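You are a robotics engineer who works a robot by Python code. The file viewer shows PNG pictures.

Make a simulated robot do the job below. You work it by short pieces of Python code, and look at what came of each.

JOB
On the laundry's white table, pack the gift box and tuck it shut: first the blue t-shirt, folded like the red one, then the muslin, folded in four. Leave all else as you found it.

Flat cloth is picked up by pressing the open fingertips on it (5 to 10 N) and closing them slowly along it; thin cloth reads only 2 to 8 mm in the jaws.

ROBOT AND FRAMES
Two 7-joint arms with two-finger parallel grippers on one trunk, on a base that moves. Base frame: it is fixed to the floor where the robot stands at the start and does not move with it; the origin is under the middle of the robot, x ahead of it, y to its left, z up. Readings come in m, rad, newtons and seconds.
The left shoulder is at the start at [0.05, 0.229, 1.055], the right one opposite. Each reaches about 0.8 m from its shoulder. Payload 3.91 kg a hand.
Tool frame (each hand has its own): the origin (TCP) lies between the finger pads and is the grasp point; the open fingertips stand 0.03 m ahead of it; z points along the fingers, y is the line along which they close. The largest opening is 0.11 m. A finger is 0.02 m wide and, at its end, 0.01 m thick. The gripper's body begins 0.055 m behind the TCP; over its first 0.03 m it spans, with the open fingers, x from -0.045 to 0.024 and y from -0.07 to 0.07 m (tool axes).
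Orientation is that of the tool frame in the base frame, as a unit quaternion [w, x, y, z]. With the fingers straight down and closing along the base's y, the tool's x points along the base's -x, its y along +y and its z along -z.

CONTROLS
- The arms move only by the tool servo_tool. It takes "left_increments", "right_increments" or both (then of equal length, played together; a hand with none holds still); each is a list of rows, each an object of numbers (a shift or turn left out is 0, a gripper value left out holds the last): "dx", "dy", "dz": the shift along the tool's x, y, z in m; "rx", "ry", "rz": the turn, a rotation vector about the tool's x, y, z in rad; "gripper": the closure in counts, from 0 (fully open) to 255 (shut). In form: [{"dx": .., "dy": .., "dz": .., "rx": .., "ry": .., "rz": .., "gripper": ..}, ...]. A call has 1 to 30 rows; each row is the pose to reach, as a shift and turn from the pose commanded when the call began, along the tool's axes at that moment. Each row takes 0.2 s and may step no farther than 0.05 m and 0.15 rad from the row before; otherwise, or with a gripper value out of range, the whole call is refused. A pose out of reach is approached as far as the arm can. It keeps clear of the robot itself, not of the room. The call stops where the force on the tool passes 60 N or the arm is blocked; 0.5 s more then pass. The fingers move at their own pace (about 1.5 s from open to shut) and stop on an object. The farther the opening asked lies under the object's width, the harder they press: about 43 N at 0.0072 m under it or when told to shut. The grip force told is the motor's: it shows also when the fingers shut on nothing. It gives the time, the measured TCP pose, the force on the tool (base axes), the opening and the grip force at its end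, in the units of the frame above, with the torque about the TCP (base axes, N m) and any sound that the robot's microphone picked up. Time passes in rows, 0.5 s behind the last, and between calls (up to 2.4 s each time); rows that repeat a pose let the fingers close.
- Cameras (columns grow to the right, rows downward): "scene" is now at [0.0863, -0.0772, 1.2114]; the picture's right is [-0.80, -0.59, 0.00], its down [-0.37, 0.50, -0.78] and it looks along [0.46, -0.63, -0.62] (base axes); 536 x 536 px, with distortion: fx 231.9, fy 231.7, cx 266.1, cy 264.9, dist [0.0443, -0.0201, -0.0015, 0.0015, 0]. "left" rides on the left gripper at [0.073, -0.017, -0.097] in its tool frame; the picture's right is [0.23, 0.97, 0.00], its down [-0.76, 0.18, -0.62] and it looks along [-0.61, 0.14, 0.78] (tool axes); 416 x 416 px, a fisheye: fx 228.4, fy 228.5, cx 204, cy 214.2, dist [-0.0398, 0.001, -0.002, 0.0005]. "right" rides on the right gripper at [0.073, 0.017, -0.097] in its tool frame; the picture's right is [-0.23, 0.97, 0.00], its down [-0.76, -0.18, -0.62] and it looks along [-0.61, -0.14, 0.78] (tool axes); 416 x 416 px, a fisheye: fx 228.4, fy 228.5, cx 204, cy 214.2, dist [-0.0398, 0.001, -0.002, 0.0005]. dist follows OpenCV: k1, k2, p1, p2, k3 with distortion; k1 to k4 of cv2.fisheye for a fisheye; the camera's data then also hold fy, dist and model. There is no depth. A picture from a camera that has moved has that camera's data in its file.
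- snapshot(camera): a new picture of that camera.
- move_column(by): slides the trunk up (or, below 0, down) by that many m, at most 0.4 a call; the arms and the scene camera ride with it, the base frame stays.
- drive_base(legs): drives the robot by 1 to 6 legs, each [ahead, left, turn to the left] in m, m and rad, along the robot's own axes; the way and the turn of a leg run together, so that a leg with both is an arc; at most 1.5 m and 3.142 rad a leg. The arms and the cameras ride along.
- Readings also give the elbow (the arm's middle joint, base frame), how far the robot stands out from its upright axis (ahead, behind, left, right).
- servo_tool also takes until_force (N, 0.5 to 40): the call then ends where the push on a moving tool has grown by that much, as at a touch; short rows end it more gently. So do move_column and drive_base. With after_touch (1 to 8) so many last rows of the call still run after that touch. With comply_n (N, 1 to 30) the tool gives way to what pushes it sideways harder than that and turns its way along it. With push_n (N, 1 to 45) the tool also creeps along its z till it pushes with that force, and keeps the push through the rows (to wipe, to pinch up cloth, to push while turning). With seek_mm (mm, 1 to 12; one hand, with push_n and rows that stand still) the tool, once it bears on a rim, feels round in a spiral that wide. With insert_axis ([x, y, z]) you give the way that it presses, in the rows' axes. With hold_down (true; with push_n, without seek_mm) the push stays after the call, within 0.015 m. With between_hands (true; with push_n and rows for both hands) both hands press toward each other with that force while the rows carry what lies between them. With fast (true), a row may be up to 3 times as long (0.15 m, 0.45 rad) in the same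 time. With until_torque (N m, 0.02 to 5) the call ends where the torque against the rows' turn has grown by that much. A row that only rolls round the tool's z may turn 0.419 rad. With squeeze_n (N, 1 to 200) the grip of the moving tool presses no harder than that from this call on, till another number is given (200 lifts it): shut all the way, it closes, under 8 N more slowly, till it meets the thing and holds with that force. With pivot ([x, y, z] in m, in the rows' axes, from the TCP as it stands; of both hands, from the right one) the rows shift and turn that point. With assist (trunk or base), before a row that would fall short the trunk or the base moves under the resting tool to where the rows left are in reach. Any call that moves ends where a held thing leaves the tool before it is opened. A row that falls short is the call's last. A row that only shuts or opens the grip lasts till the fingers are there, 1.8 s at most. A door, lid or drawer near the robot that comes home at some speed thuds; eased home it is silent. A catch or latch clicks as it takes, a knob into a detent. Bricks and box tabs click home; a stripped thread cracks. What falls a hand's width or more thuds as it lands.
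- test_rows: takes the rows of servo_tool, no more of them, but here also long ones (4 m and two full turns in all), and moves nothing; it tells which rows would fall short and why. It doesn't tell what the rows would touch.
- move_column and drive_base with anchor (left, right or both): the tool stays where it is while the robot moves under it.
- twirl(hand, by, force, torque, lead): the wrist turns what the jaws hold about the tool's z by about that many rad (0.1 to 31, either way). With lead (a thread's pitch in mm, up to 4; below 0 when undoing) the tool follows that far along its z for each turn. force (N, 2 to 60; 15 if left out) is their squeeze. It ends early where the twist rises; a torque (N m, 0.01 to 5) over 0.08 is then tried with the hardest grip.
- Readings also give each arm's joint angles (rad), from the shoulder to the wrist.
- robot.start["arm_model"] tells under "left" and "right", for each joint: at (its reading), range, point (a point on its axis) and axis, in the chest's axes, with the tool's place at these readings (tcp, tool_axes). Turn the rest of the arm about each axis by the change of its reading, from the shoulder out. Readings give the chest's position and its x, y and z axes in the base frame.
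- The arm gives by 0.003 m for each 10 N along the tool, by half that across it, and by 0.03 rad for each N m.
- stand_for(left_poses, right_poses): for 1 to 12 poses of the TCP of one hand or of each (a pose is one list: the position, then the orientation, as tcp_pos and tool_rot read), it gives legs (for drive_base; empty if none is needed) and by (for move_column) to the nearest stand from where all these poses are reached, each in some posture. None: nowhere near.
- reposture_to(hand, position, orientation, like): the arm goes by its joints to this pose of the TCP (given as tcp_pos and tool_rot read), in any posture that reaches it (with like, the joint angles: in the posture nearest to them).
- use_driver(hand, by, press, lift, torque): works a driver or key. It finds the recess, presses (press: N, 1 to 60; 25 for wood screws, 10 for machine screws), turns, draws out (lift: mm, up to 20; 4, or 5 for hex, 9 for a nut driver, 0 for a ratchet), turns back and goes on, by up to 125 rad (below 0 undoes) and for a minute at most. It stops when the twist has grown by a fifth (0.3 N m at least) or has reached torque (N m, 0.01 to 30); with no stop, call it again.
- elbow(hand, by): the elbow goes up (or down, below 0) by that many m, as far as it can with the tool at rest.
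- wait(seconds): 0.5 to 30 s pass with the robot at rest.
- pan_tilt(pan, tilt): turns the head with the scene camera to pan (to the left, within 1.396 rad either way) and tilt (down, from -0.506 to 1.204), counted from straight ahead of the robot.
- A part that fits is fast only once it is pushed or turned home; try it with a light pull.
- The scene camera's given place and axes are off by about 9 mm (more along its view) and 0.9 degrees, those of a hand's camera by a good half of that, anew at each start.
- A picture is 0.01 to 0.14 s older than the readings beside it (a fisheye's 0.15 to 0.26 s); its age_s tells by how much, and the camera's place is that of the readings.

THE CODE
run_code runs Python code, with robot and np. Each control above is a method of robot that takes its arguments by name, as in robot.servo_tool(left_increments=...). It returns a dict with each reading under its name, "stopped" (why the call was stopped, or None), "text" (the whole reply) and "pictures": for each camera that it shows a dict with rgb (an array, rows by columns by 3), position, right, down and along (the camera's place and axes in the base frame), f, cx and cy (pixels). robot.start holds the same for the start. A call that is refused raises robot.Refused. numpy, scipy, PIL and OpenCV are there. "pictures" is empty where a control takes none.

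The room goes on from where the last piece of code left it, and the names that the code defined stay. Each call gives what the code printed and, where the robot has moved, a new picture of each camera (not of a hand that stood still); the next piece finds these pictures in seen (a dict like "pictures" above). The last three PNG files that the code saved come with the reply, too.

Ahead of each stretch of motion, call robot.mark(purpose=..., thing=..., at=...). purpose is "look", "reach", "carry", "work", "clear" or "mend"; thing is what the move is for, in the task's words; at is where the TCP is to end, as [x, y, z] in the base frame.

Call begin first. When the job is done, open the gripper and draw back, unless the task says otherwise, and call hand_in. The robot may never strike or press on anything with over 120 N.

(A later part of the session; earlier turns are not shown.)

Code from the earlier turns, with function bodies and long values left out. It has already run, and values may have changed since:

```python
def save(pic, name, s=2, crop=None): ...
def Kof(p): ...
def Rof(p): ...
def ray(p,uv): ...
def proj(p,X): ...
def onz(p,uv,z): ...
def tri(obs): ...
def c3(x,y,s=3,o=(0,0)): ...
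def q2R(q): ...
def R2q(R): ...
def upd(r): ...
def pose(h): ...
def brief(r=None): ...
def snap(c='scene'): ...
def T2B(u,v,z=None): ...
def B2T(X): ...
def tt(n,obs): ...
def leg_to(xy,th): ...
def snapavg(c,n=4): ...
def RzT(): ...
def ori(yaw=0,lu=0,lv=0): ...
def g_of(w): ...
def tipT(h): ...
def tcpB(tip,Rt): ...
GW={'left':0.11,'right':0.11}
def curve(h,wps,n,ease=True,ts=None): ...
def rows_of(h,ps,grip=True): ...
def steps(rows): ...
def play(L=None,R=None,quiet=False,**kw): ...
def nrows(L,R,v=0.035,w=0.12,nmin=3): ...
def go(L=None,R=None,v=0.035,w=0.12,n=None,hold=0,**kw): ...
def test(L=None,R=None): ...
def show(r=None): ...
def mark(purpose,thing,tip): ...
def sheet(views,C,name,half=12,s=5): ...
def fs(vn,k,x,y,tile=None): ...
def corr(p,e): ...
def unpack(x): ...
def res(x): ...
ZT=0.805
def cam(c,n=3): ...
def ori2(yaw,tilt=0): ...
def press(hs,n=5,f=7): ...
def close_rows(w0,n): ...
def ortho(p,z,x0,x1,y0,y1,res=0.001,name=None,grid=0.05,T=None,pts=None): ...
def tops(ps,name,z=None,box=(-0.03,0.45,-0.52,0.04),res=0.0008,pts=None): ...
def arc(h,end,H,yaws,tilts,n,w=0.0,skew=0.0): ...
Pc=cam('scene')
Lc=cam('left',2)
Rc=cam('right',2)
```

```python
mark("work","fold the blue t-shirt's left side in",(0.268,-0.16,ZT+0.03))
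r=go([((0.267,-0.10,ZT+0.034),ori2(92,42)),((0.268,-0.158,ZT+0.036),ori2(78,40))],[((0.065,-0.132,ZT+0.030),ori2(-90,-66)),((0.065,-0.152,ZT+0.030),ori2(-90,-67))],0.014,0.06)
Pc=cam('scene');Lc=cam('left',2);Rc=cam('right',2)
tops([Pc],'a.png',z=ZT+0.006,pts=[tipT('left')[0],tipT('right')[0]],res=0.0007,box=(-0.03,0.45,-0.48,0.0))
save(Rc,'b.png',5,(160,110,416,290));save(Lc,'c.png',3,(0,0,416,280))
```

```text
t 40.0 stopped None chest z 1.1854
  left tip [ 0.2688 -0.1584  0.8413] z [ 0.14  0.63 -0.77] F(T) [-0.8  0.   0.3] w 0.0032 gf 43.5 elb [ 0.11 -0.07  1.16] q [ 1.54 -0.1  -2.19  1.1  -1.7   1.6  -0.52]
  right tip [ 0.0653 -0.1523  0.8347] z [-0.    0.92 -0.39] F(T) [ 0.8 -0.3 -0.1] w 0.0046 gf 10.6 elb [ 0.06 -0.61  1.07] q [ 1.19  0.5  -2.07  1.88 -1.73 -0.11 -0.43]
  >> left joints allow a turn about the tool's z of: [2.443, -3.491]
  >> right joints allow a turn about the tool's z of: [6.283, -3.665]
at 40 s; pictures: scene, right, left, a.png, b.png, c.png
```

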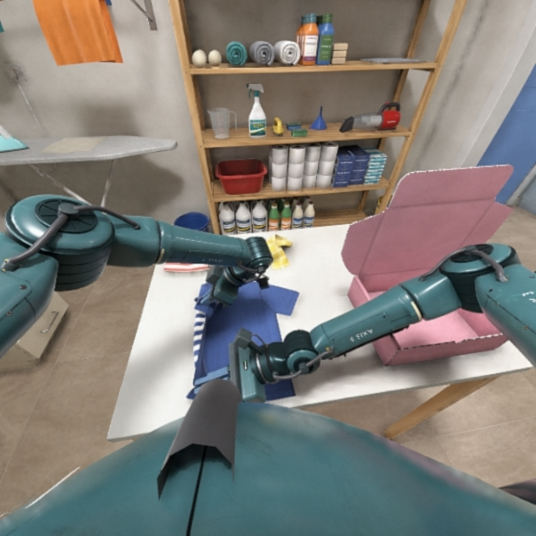

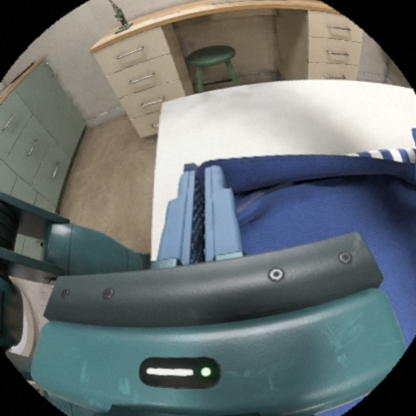

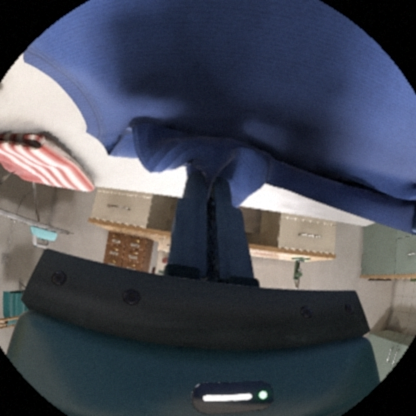

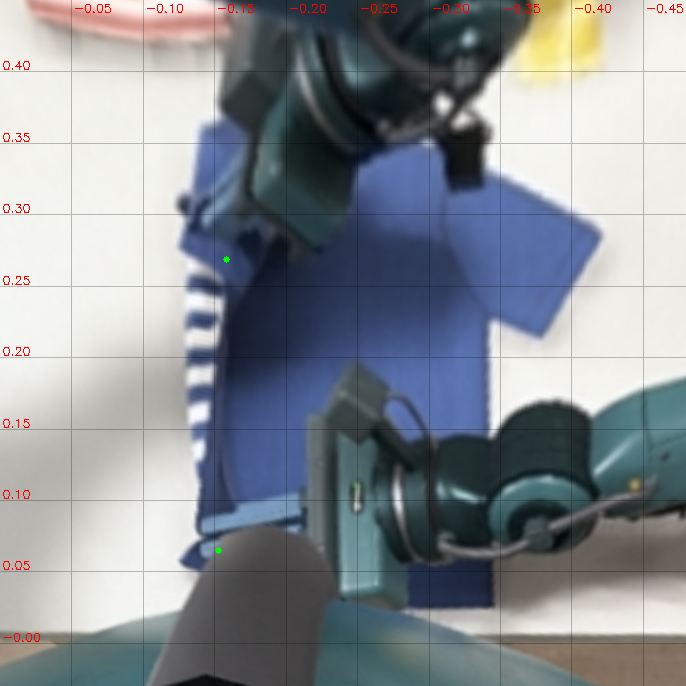

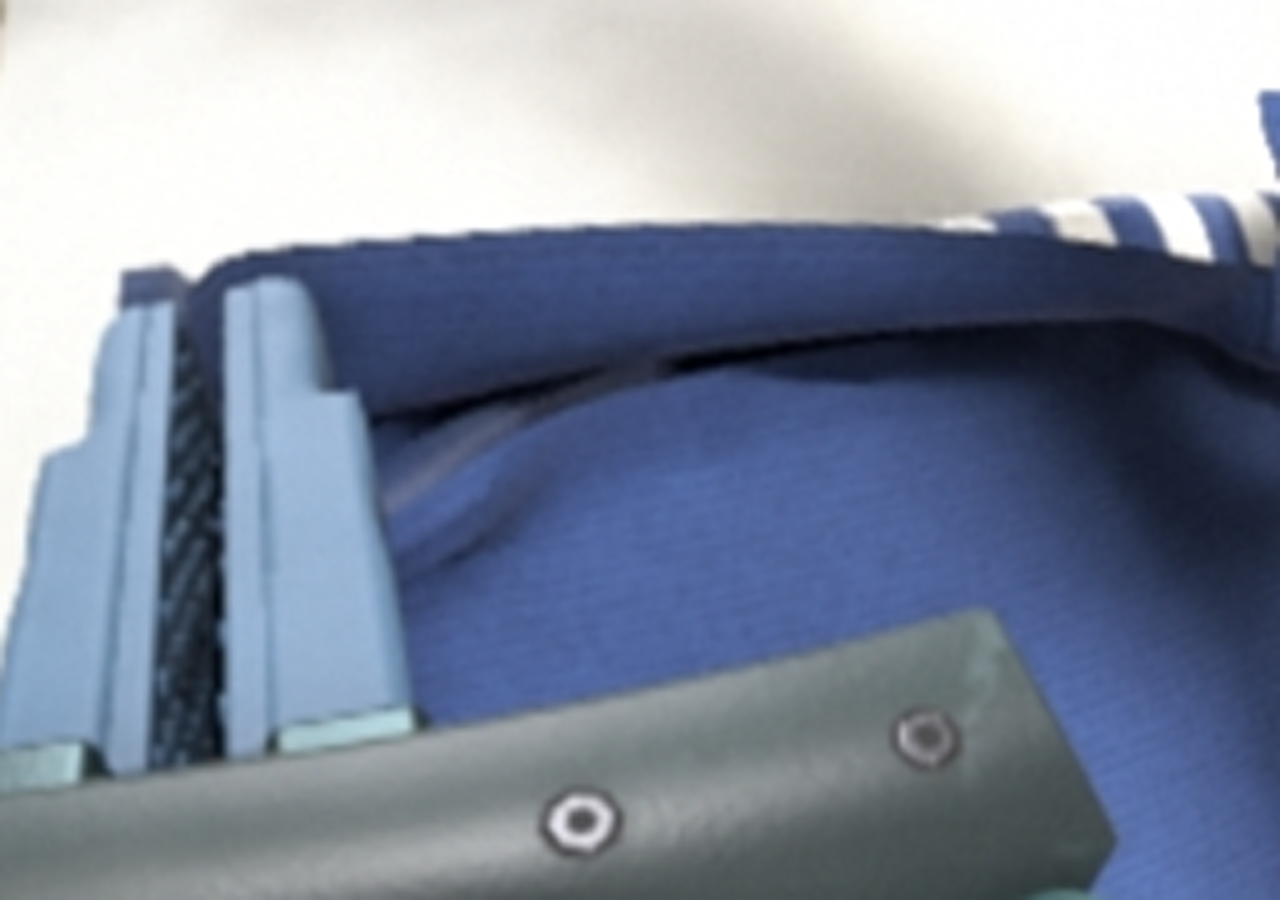

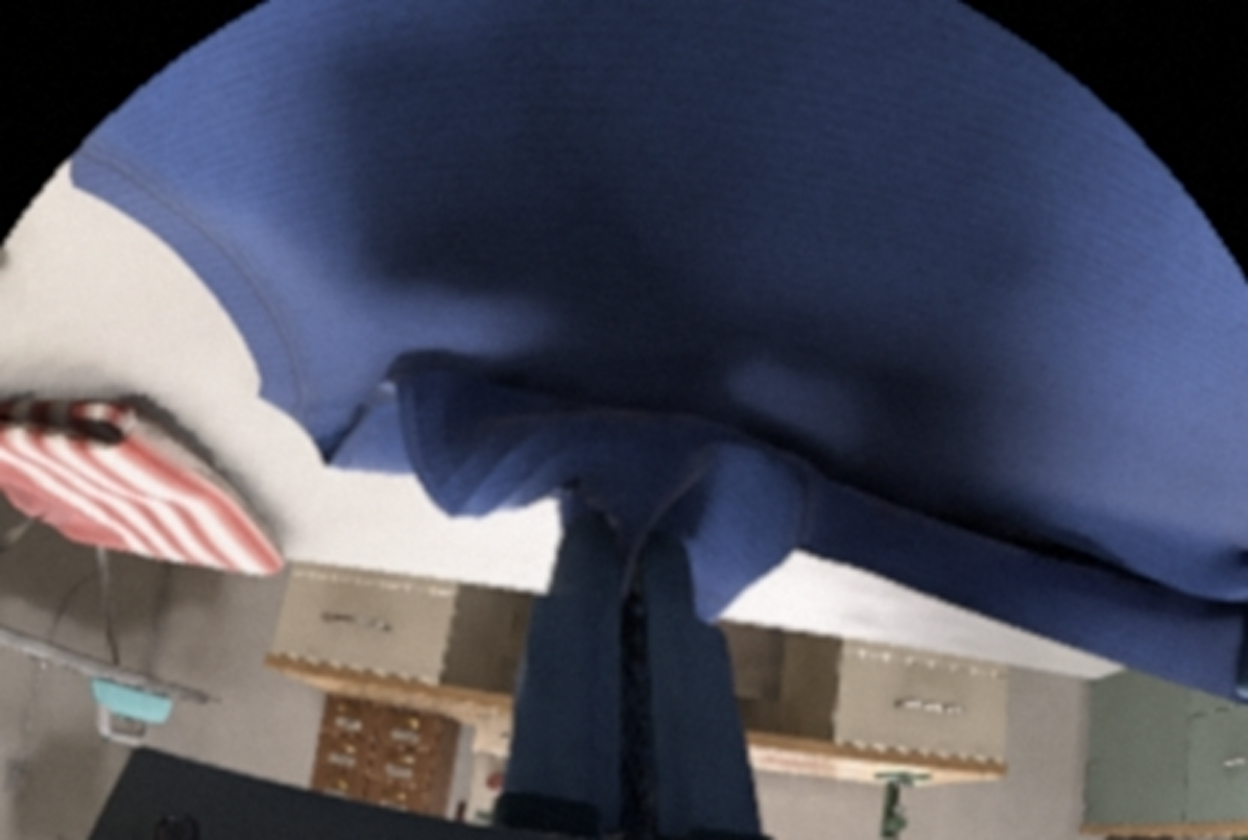

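```python
r=go([((0.270,-0.198,ZT+0.042),ori2(70,40))],[((0.065,-0.174,ZT+0.029),ori2(-90,-66))],0.012,0.06)
Pc=cam('scene');Lc=cam('left',2);Rc=cam('right',2)
tops([Pc],'a.png',z=ZT+0.006,pts=[tipT('left')[0],tipT('right')[0]],res=0.0007,box=(-0.03,0.45,-0.48,0.0))
save(Rc,'b.png',5,(160,110,416,290));save(Lc,'c.png',3,(0,0,416,280))
```

```text
t 41.3 stopped None chest z 1.185
  left tip [ 0.2699 -0.1977  0.8473] z [ 0.22  0.61 -0.76] F(T) [-1.   0.   0.2] w 0.0032 gf 43.0 elb [ 0.11 -0.09  1.16] q [ 1.52 -0.18 -2.14  1.08 -1.76  1.62 -0.62]
  right tip [ 0.065  -0.1743  0.8345] z [ 0.    0.91 -0.41] F(T) [ 0.7 -0.4 -0.4] w 0.0046 gf 10.8 elb [ 0.06 -0.63  1.09] q [ 1.24  0.55 -2.13  1.92 -1.75 -0.12 -0.38]
  >> left joints allow a turn about the tool's z of: [2.269, -3.665]
  >> right joints allow a turn about the tool's z of: [3.316, -3.665]
at 41 s; pictures: scene, right, left, a.png, b.png, c.png
```

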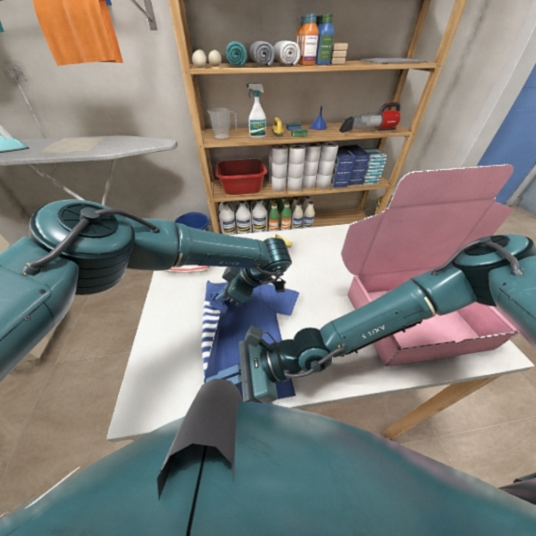

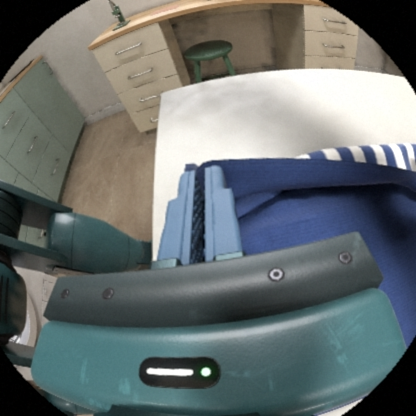

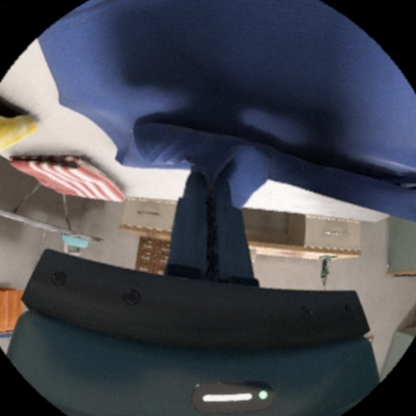

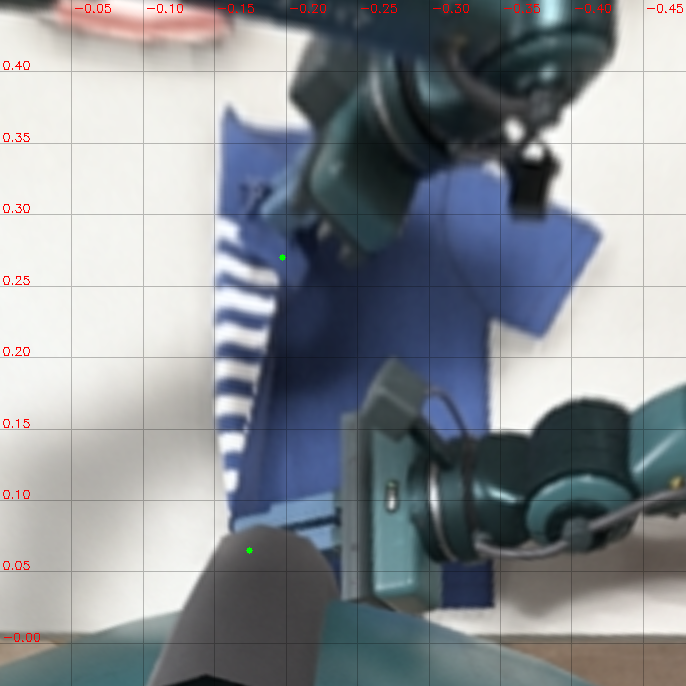

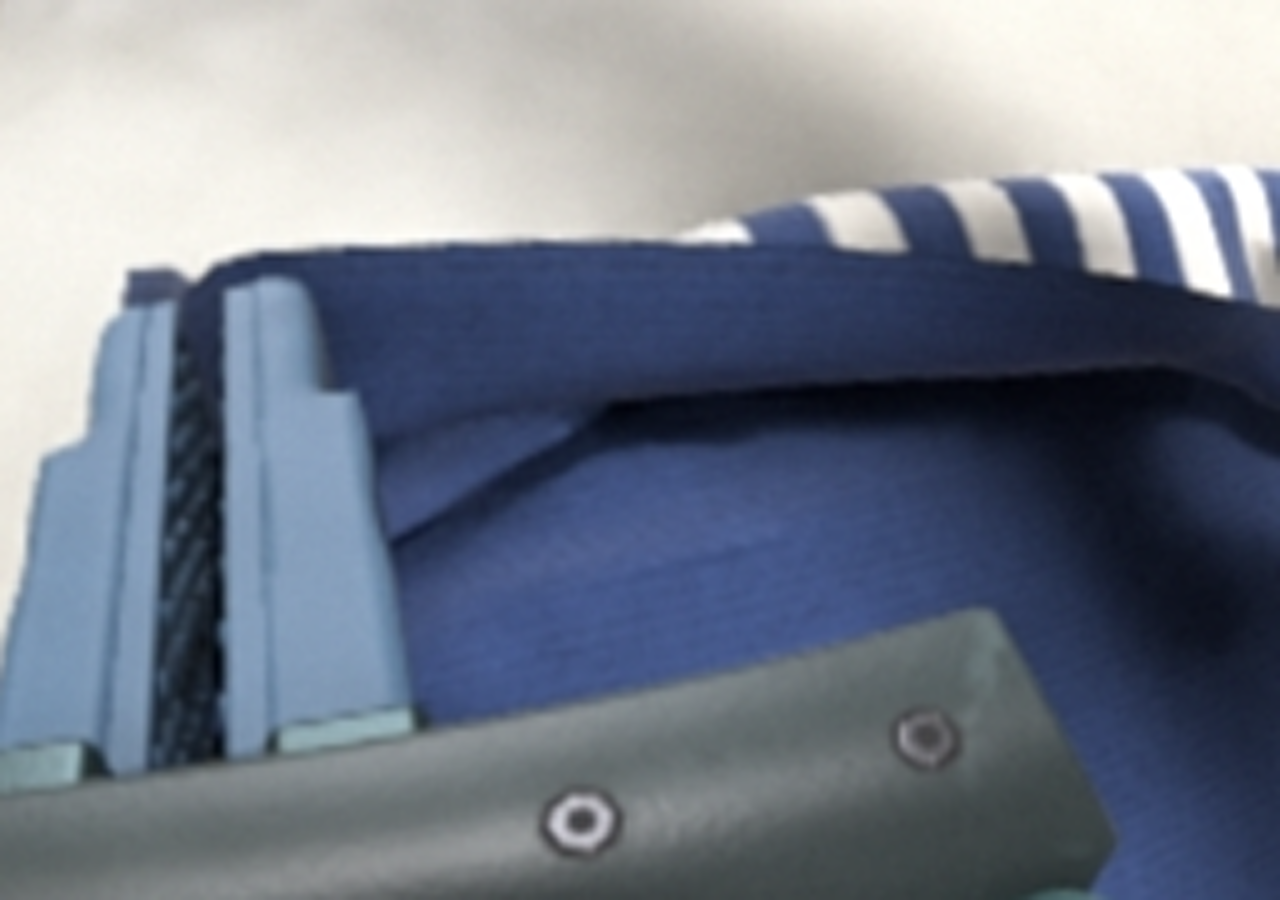

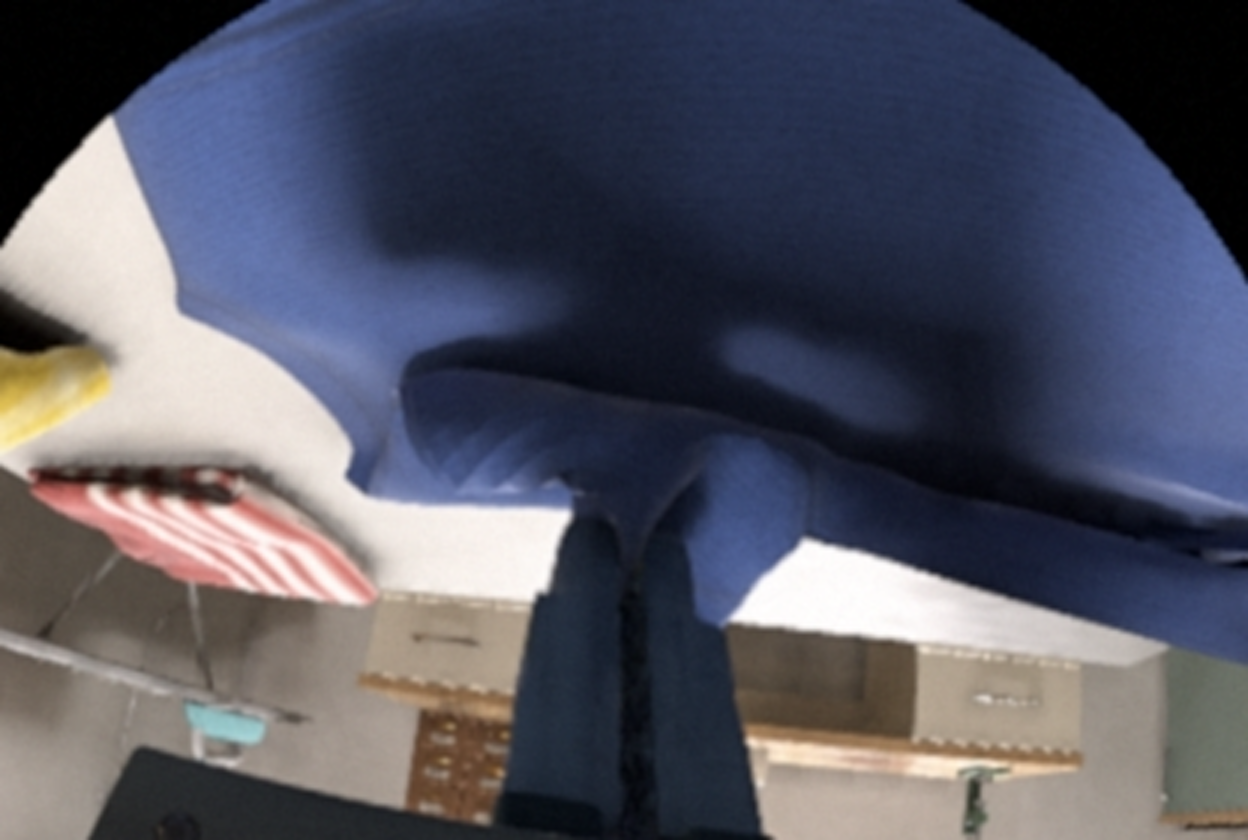

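```python
mark("clear","the blue t-shirt's left side",(0.25,-0.27,ZT+0.13))
r=upd(robot.servo_tool(left_increments=[{'gripper':g_of(0.024)}],right_increments=[{'gripper':g_of(0.024)}])); GW['left']=GW['right']=0.024
r=go([((0.262,-0.235,ZT+0.075),ori2(70,36),0.03),((0.25,-0.26,ZT+0.14),ori2(70,15),0.035)],[((0.065,-0.225,ZT+0.055),ori2(-90,-60),0.03),((0.07,-0.29,ZT+0.13),ori2(-90,-20),0.035)],0.03,0.13)
Pc=cam('scene');Lc=cam('left',2);Rc=cam('right',2)
tops([Pc,Rc],'a.png',z=ZT+0.006,res=0.0007,box=(-0.03,0.45,-0.48,0.0))
save(Rc,'b.png',3);save(Lc,'c.png',3,(0,0,416,280))
```

```text
t 44.3 stopped None chest z 1.1851
  left tip [ 0.2498 -0.2601  0.9447] z [ 0.09  0.24 -0.97] F(T) [-0.   0.1 -0.1] w 0.0353 gf 0.0 elb [ 0.12 -0.04  1.21] q [ 1.68 -0.   -1.82  1.27 -1.55  1.57 -0.67]
  right tip [ 0.0692 -0.2903  0.9346] z [ 0.    0.34 -0.94] F(T) [ 0.1 -0.1  0.1] w 0.0346 gf 0.0 elb [ 0.06 -0.66  1.22] q [ 1.75  0.66 -1.92  2.29 -1.64  0.94  0.05]
  >> left joints allow a turn about the tool's z of: [2.269, -3.665]
  >> right joints allow a turn about the tool's z of: [2.967, -2.967]
at 44 s; pictures: scene, right, left, a.png, b.png, c.png
```

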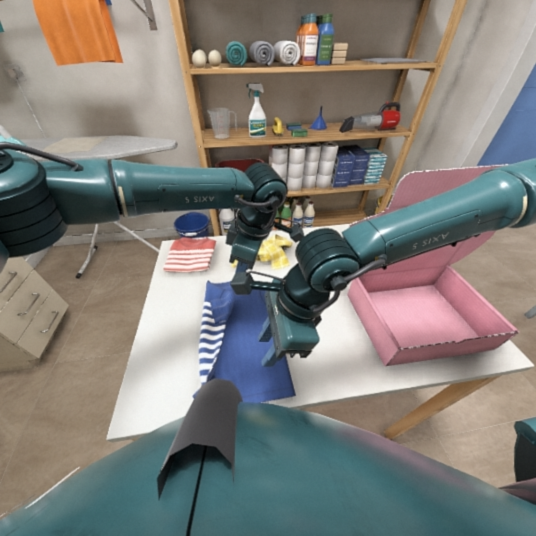

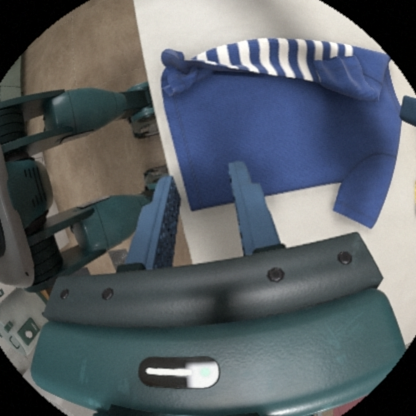

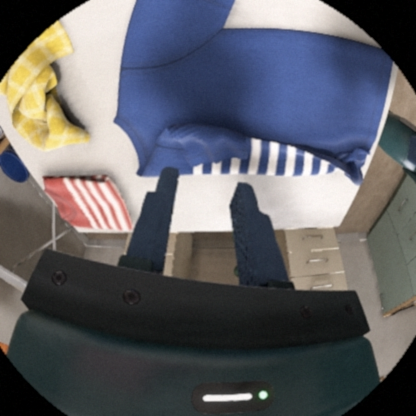

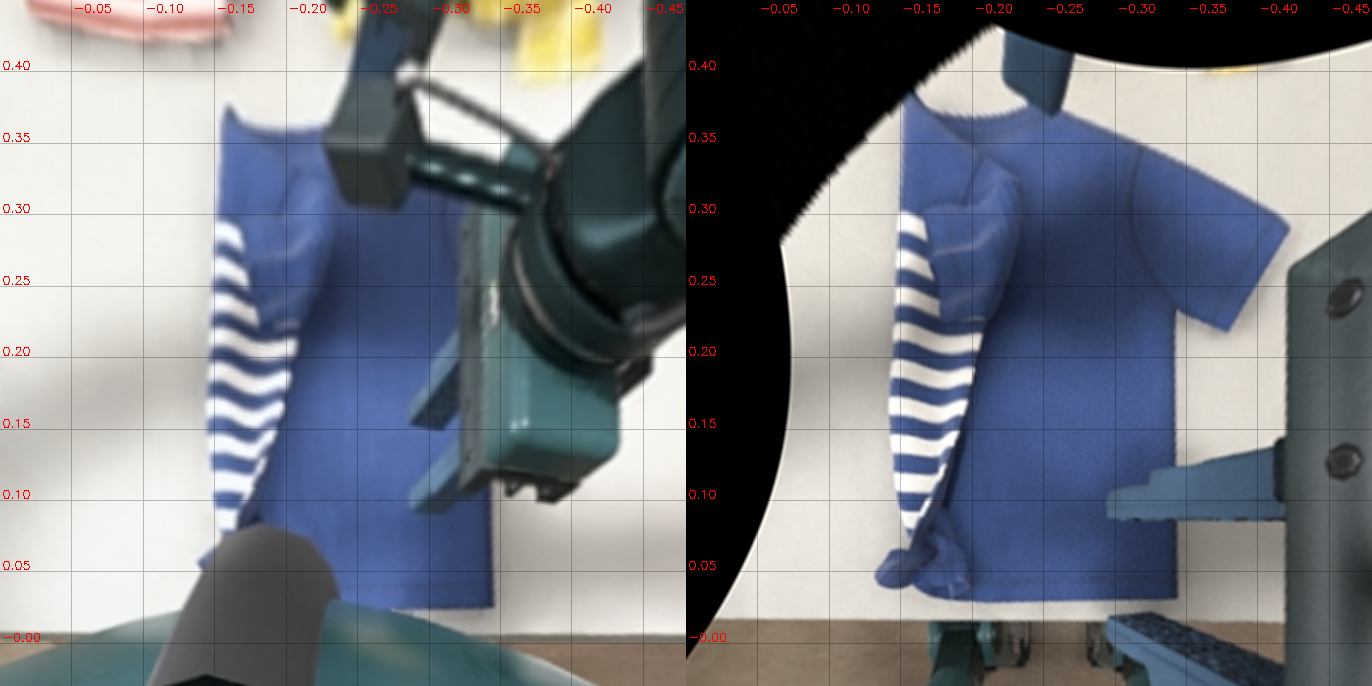

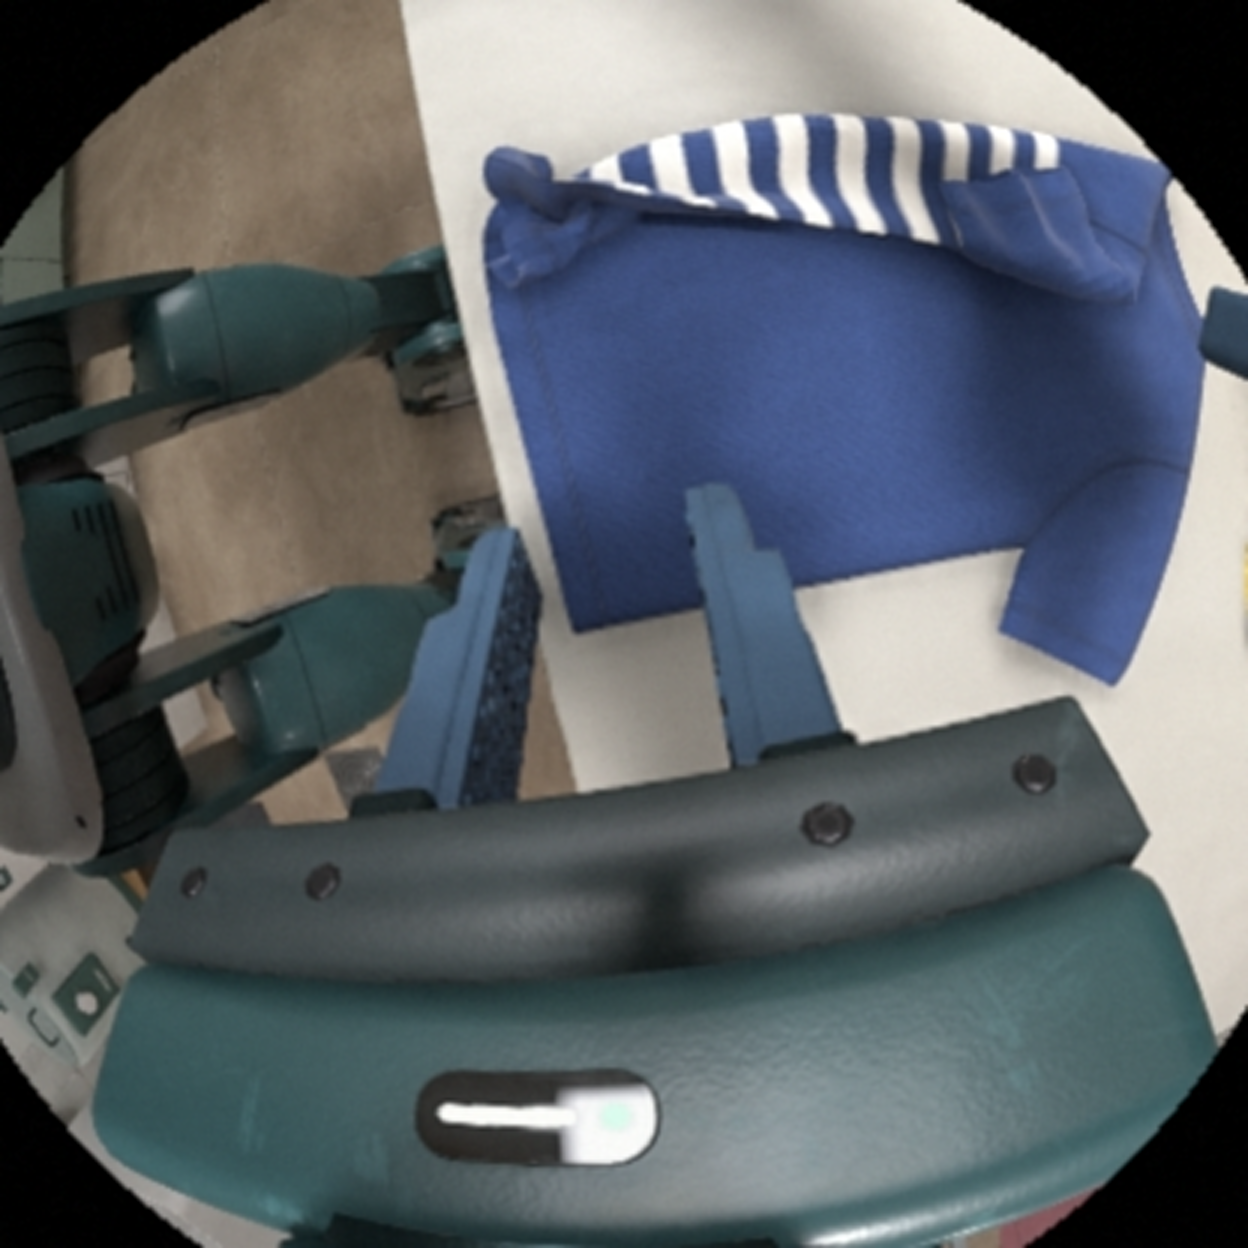

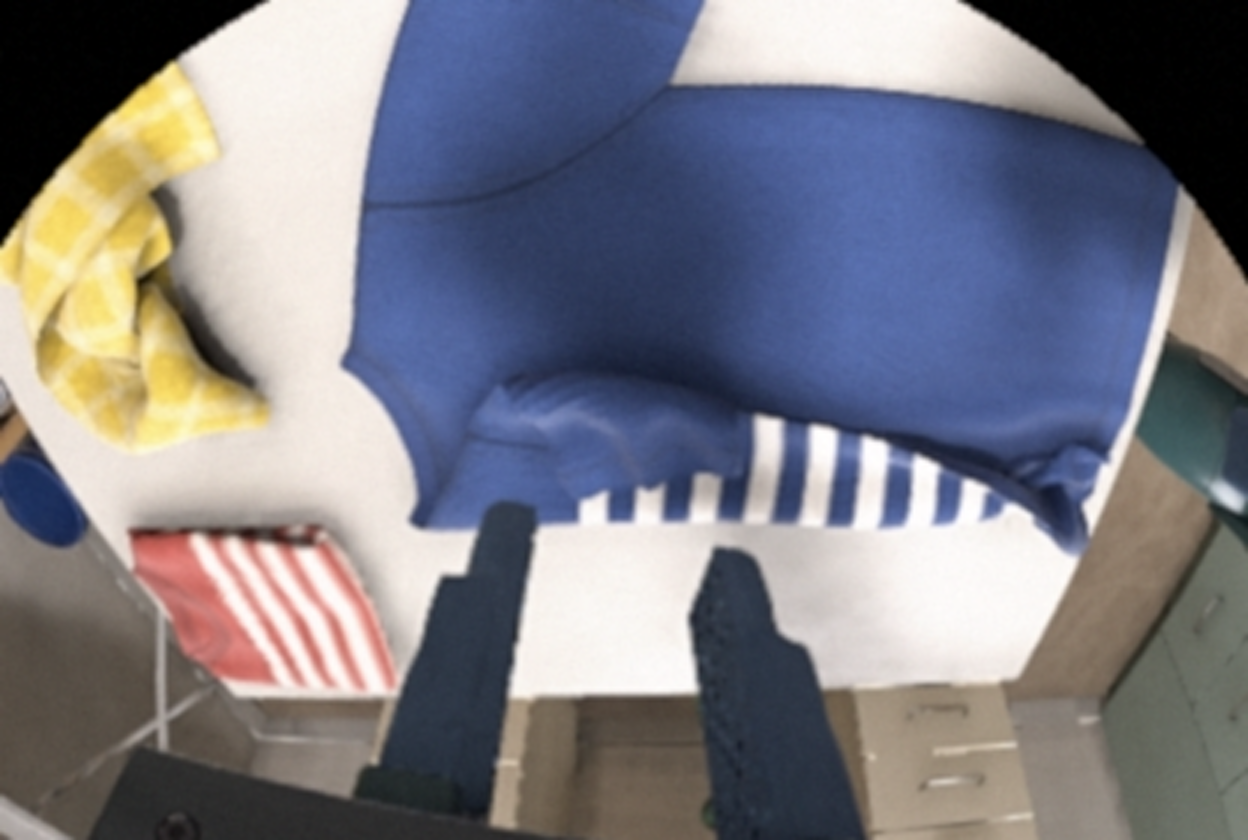

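```python
Rc=cam('right',8);Lc=cam('left',8)
def gam(im,g=0.7): return (255*(im/255.)**g).astype(np.uint8)
save(gam(Rc['rgb']),'a.png',10,(150,30,270,120));save(gam(Lc['rgb']),'b.png',10,(280,115,390,200));save(gam(Lc['rgb']),'c.png',9,(130,105,270,190))
```

```text
at 44 s; pictures: a.png, b.png, c.png
```

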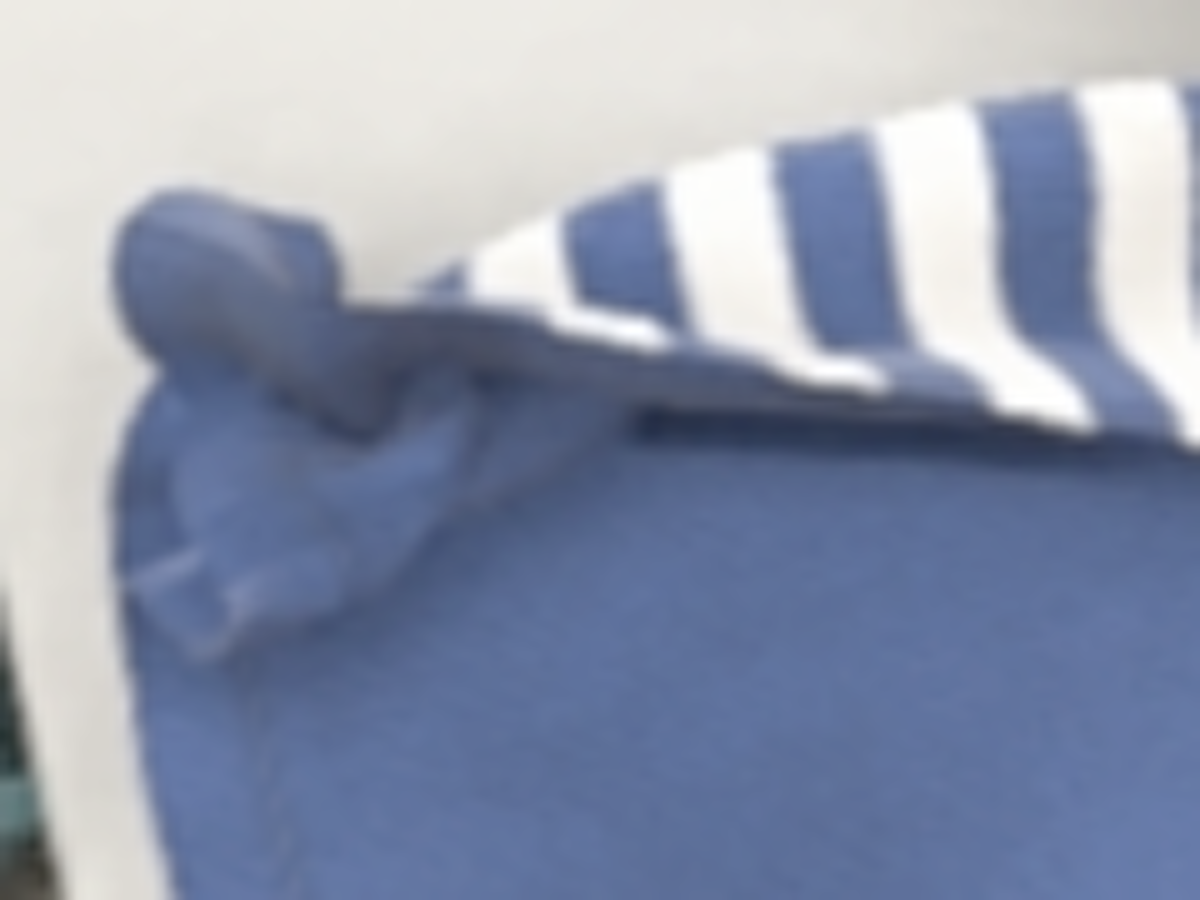

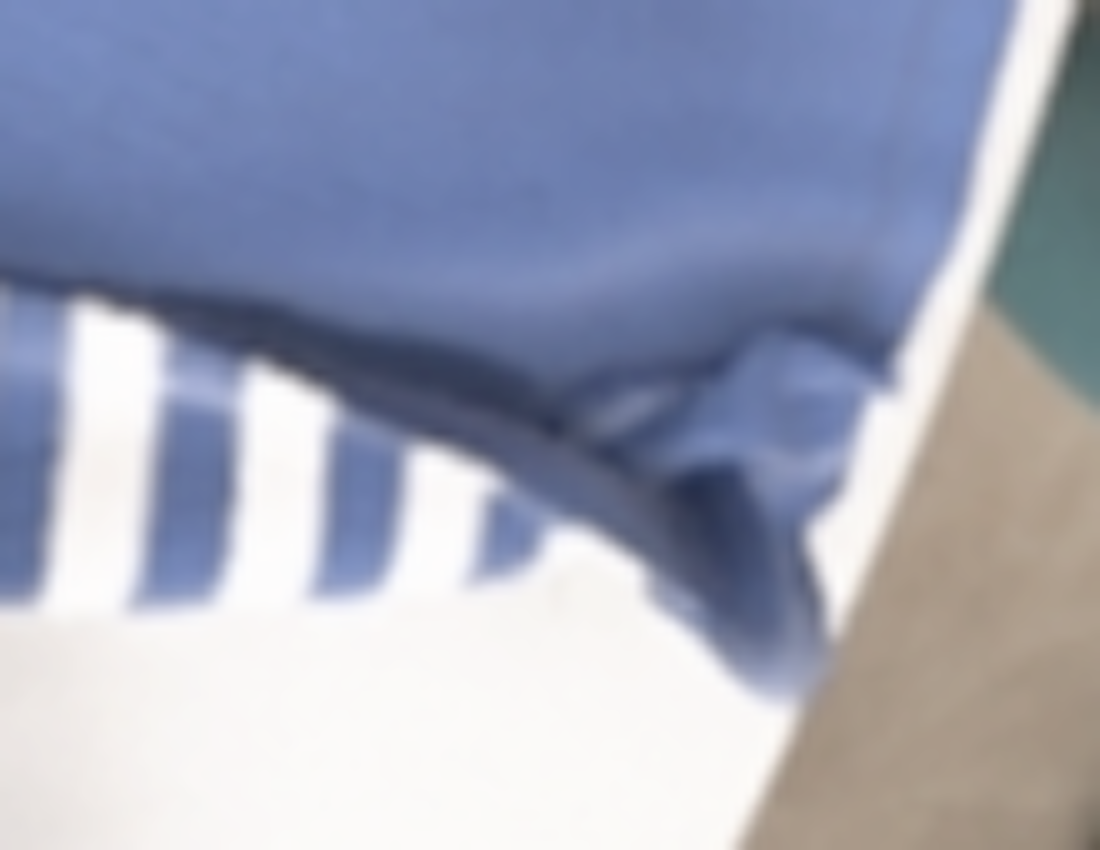

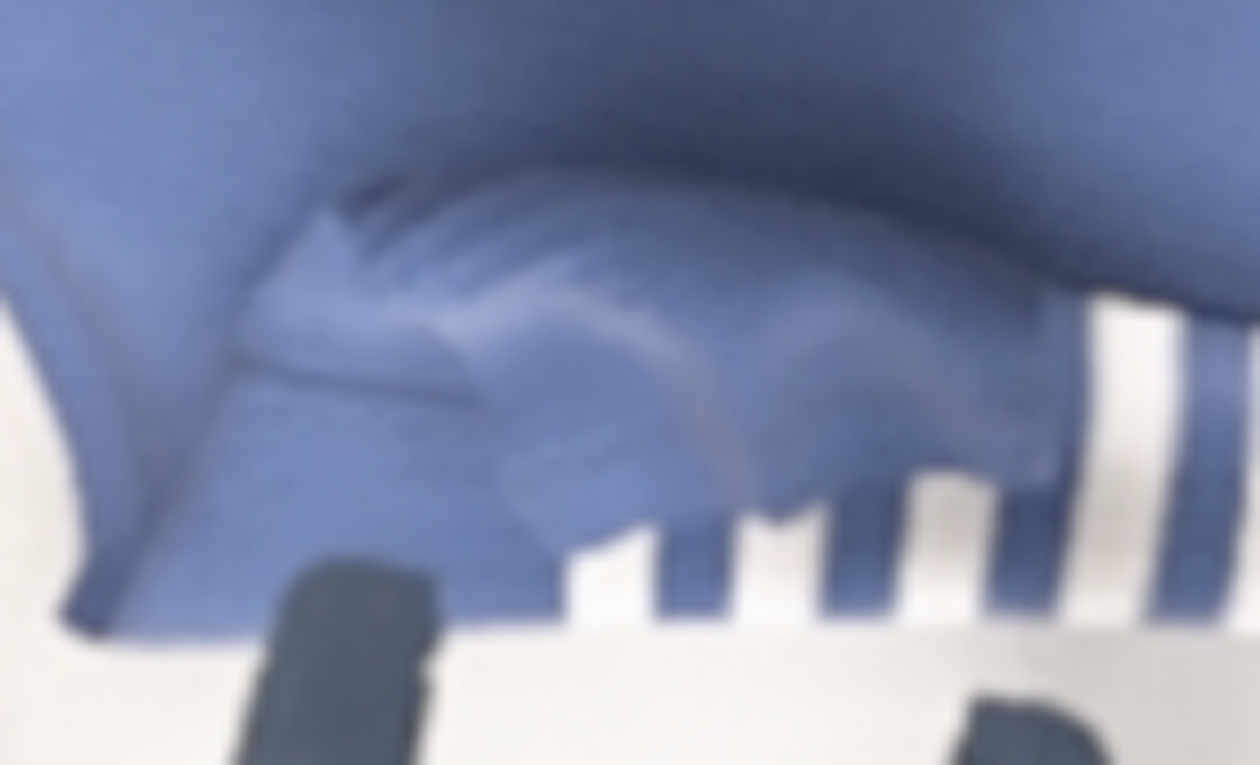

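```python
oa=(150,30);ob=(280,115);oc=(130,105)
def tz(n,obs):
    X,e=tri(obs); T=B2T(X); T[2]-=ZT; print(n,T,e); return T
tz('knob top',[(Rc,c3(190,192,10,oa)),(Lc,c3(785,705,10,ob))])
tz('knob far',[(Rc,c3(325,222,10,oa)),(Lc,c3(648,590,10,ob))])
tz('bulge',[(Rc,c3(205,665,10,oa)),(Lc,c3(790,325,10,ob))])
tz('hem kink',[(Rc,c3(125,585,10,oa)),(Lc,c3(890,385,10,ob))])
tz('edge at stripe 2',[(Rc,c3(885,385,10,oa)),(Lc,c3(245,355,10,ob))])
tz('cuff lo',[(Rc,c3(942,183)),(Lc,c3(1045,485,9,oc))])
tz('cuff hi',[(Rc,c3(1075,170)),(Lc,c3(560,555,9,oc))])
tz('sleeve bend',[(Rc,c3(1137,298)),(Lc,c3(325,210,9,oc))])
tz('collar L',[(Rc,c3(1170,172)),(Lc,c3(65,615,9,oc))])
tz('pit R',[(Rc,c3(1025,548)),(Lc,c3(670,87))])
```

```text
knob top [ 0.0539 -0.1516  0.0403] [0.0016, 0.0016]
knob far [ 0.0653 -0.1471  0.0122] [0.0012, 0.0012]
bulge [ 0.0405 -0.1919 -0.0045] [0.0055, 0.0055]
hem kink [ 0.0318 -0.1871  0.0088] [0.0008, 0.0008]
edge at stripe 2 [ 0.1294 -0.1746 -0.0102] [0.0023, 0.0023]
cuff lo [ 0.2176 -0.1847  0.0233] [0.0006, 0.0006]
cuff hi [ 0.2872 -0.177   0.0273] [0.0031, 0.0031]
sleeve bend [ 0.3076 -0.2361  0.0238] [0.003, 0.003]
collar L [ 0.3738 -0.1617  0.0127] [0.0027, 0.0027]
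pit R [ 0.2307 -0.3424  0.0118] [0.0011, 0.0011]
at 44 s; pictures: none, as the robot has not moved
```

```python
mark("mend","the blue t-shirt's left sleeve and hem corner",(0.25,-0.164,ZT+0.04))
Ls=[((0.25,-0.19,ZT+0.11),ori(140,0,0),0.012),((0.25,-0.164,ZT+0.04),ori(180,0,3),0.0)]
Rs=[((0.06,-0.2,ZT+0.11),ori(-30,0,5),0.035),((0.052,-0.145,ZT+0.06),ori(0,-5,15),0.035)]
t=test(Ls,Rs)
if 'every row' in t['text']: r=go(Ls,Rs,0.03,0.145)
Pc=cam('scene');Lc=cam('left',3);Rc=cam('right',3)
save(gam(Rc['rgb']),'a.png',4,(60,0,360,260));save(gam(Lc['rgb']),'b.png',4,(60,0,360,260))
```

```text
every row is in reach
t 48.5 stopped None chest z 1.1847
  left tip [ 0.2501 -0.1642  0.8445] z [ 0.   -0.06 -1.  ] F(T) [ 0.4  0.1 -0.2] w 0.0 gf 31.4 elb [0.09 0.09 1.15] q [ 1.48  0.43 -1.82  1.48 -1.6   1.23  1.06]
  right tip [ 0.0517 -0.1444  0.8648] z [ 0.09 -0.26 -0.96] F(T) [ 0.4 -0.1  0.2] w 0.0346 gf 0.1 elb [ 0.09 -0.36  1.2 ] q [ 1.65 -0.35 -1.98  1.54 -1.48  1.42 -1.29]
  >> left joints allow a turn about the tool's z of: [4.014, -1.92]
  >> right joints allow a turn about the tool's z of: [4.189, -1.571]
at 48 s; pictures: scene, right, left, a.png, b.png
```

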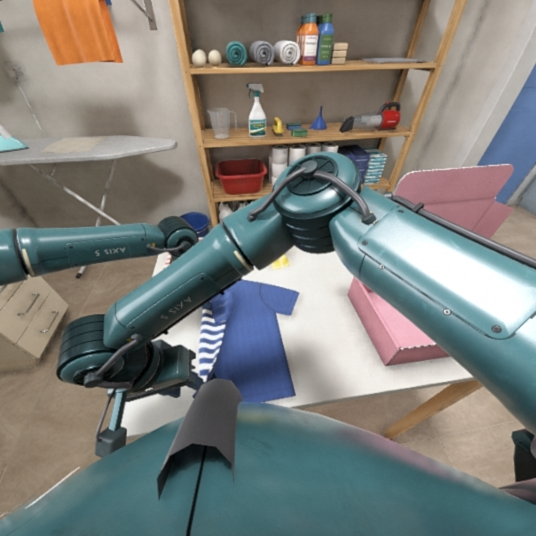

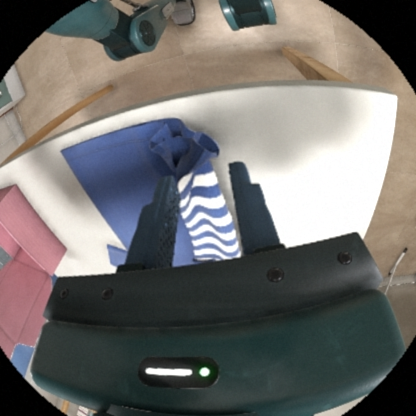

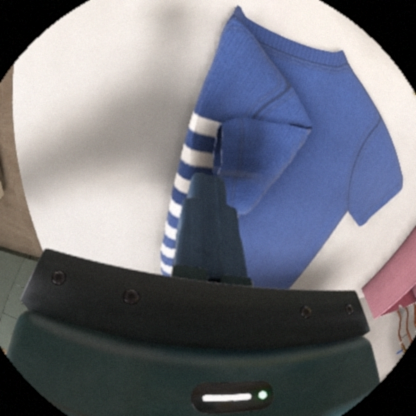

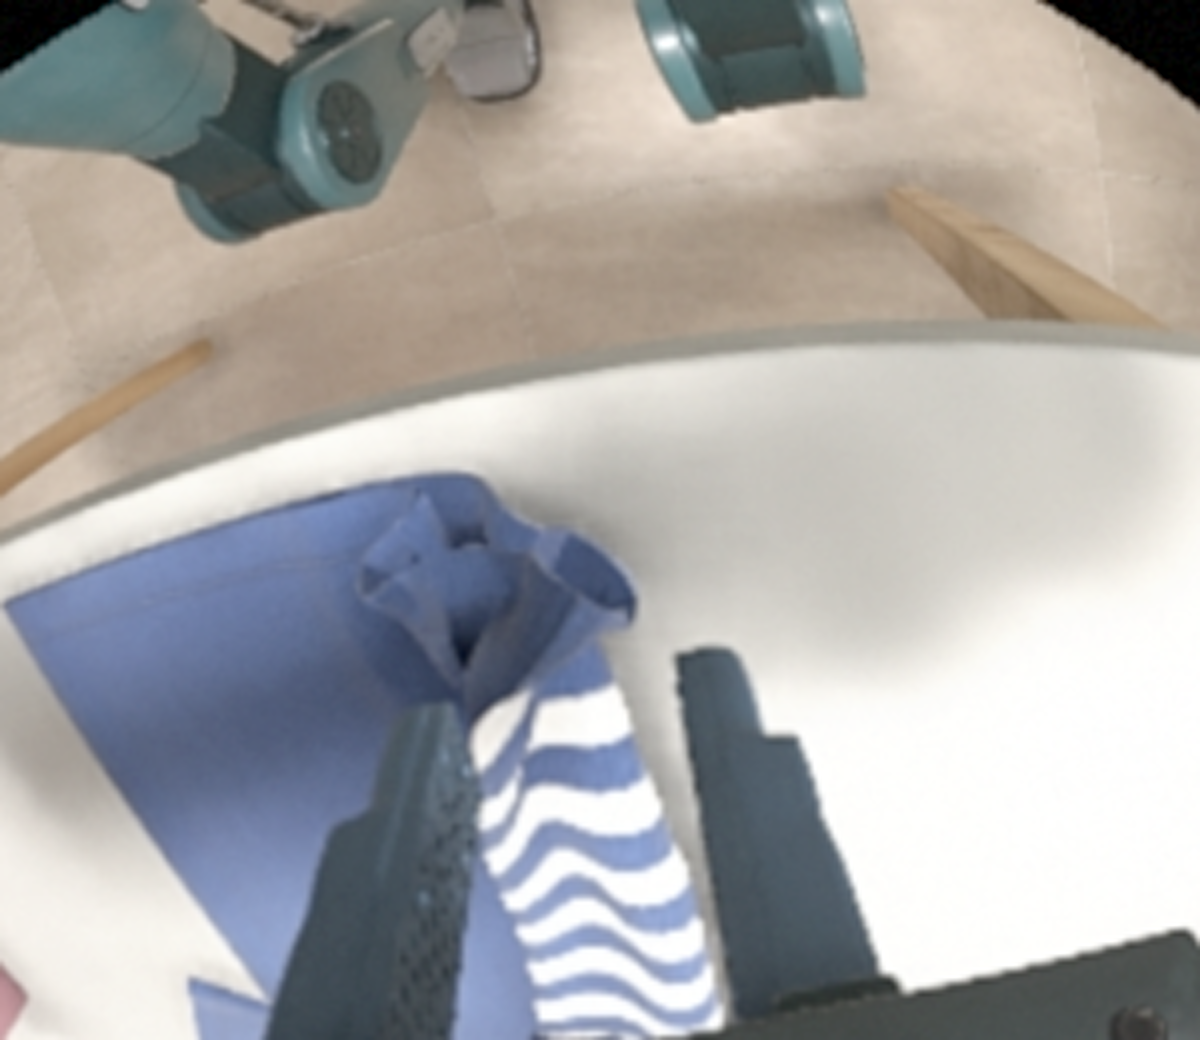

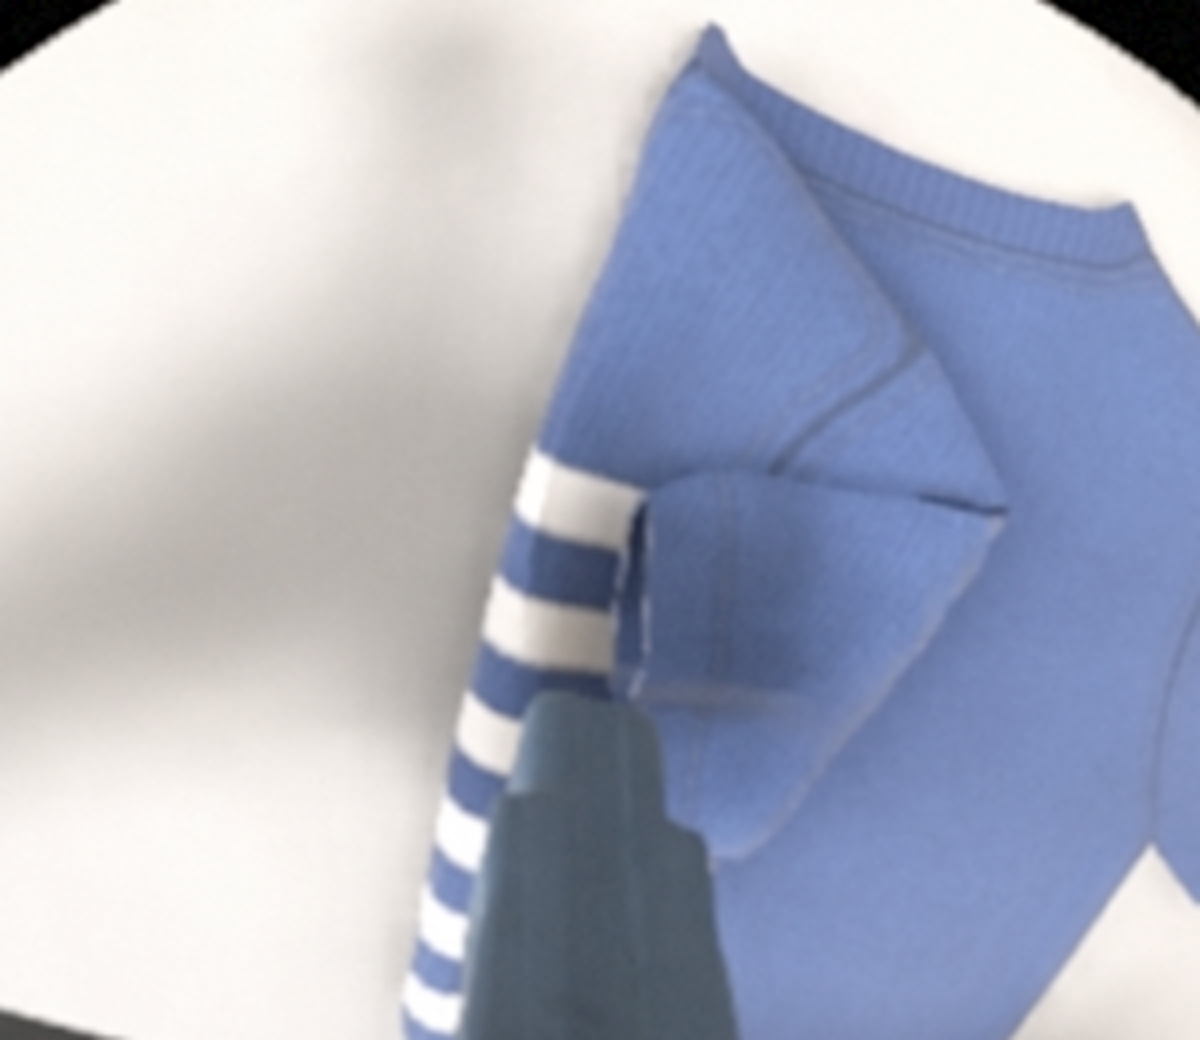

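```python
Rc=cam('right',8)
save(gam(Rc['rgb'],0.6),'a.png',12,(135,105,235,195))
tops([Lc],'b.png',z=ZT+0.012,res=0.0003,box=(0.18,0.40,-0.32,-0.10),pts=[tipT('left')[0]])
tops([Rc],'c.png',z=ZT+0.02,res=0.0002,box=(0.0,0.16,-0.26,-0.10),pts=[tipT('right')[0]])
```

```text
at 48 s; pictures: a.png, b.png, c.png
```

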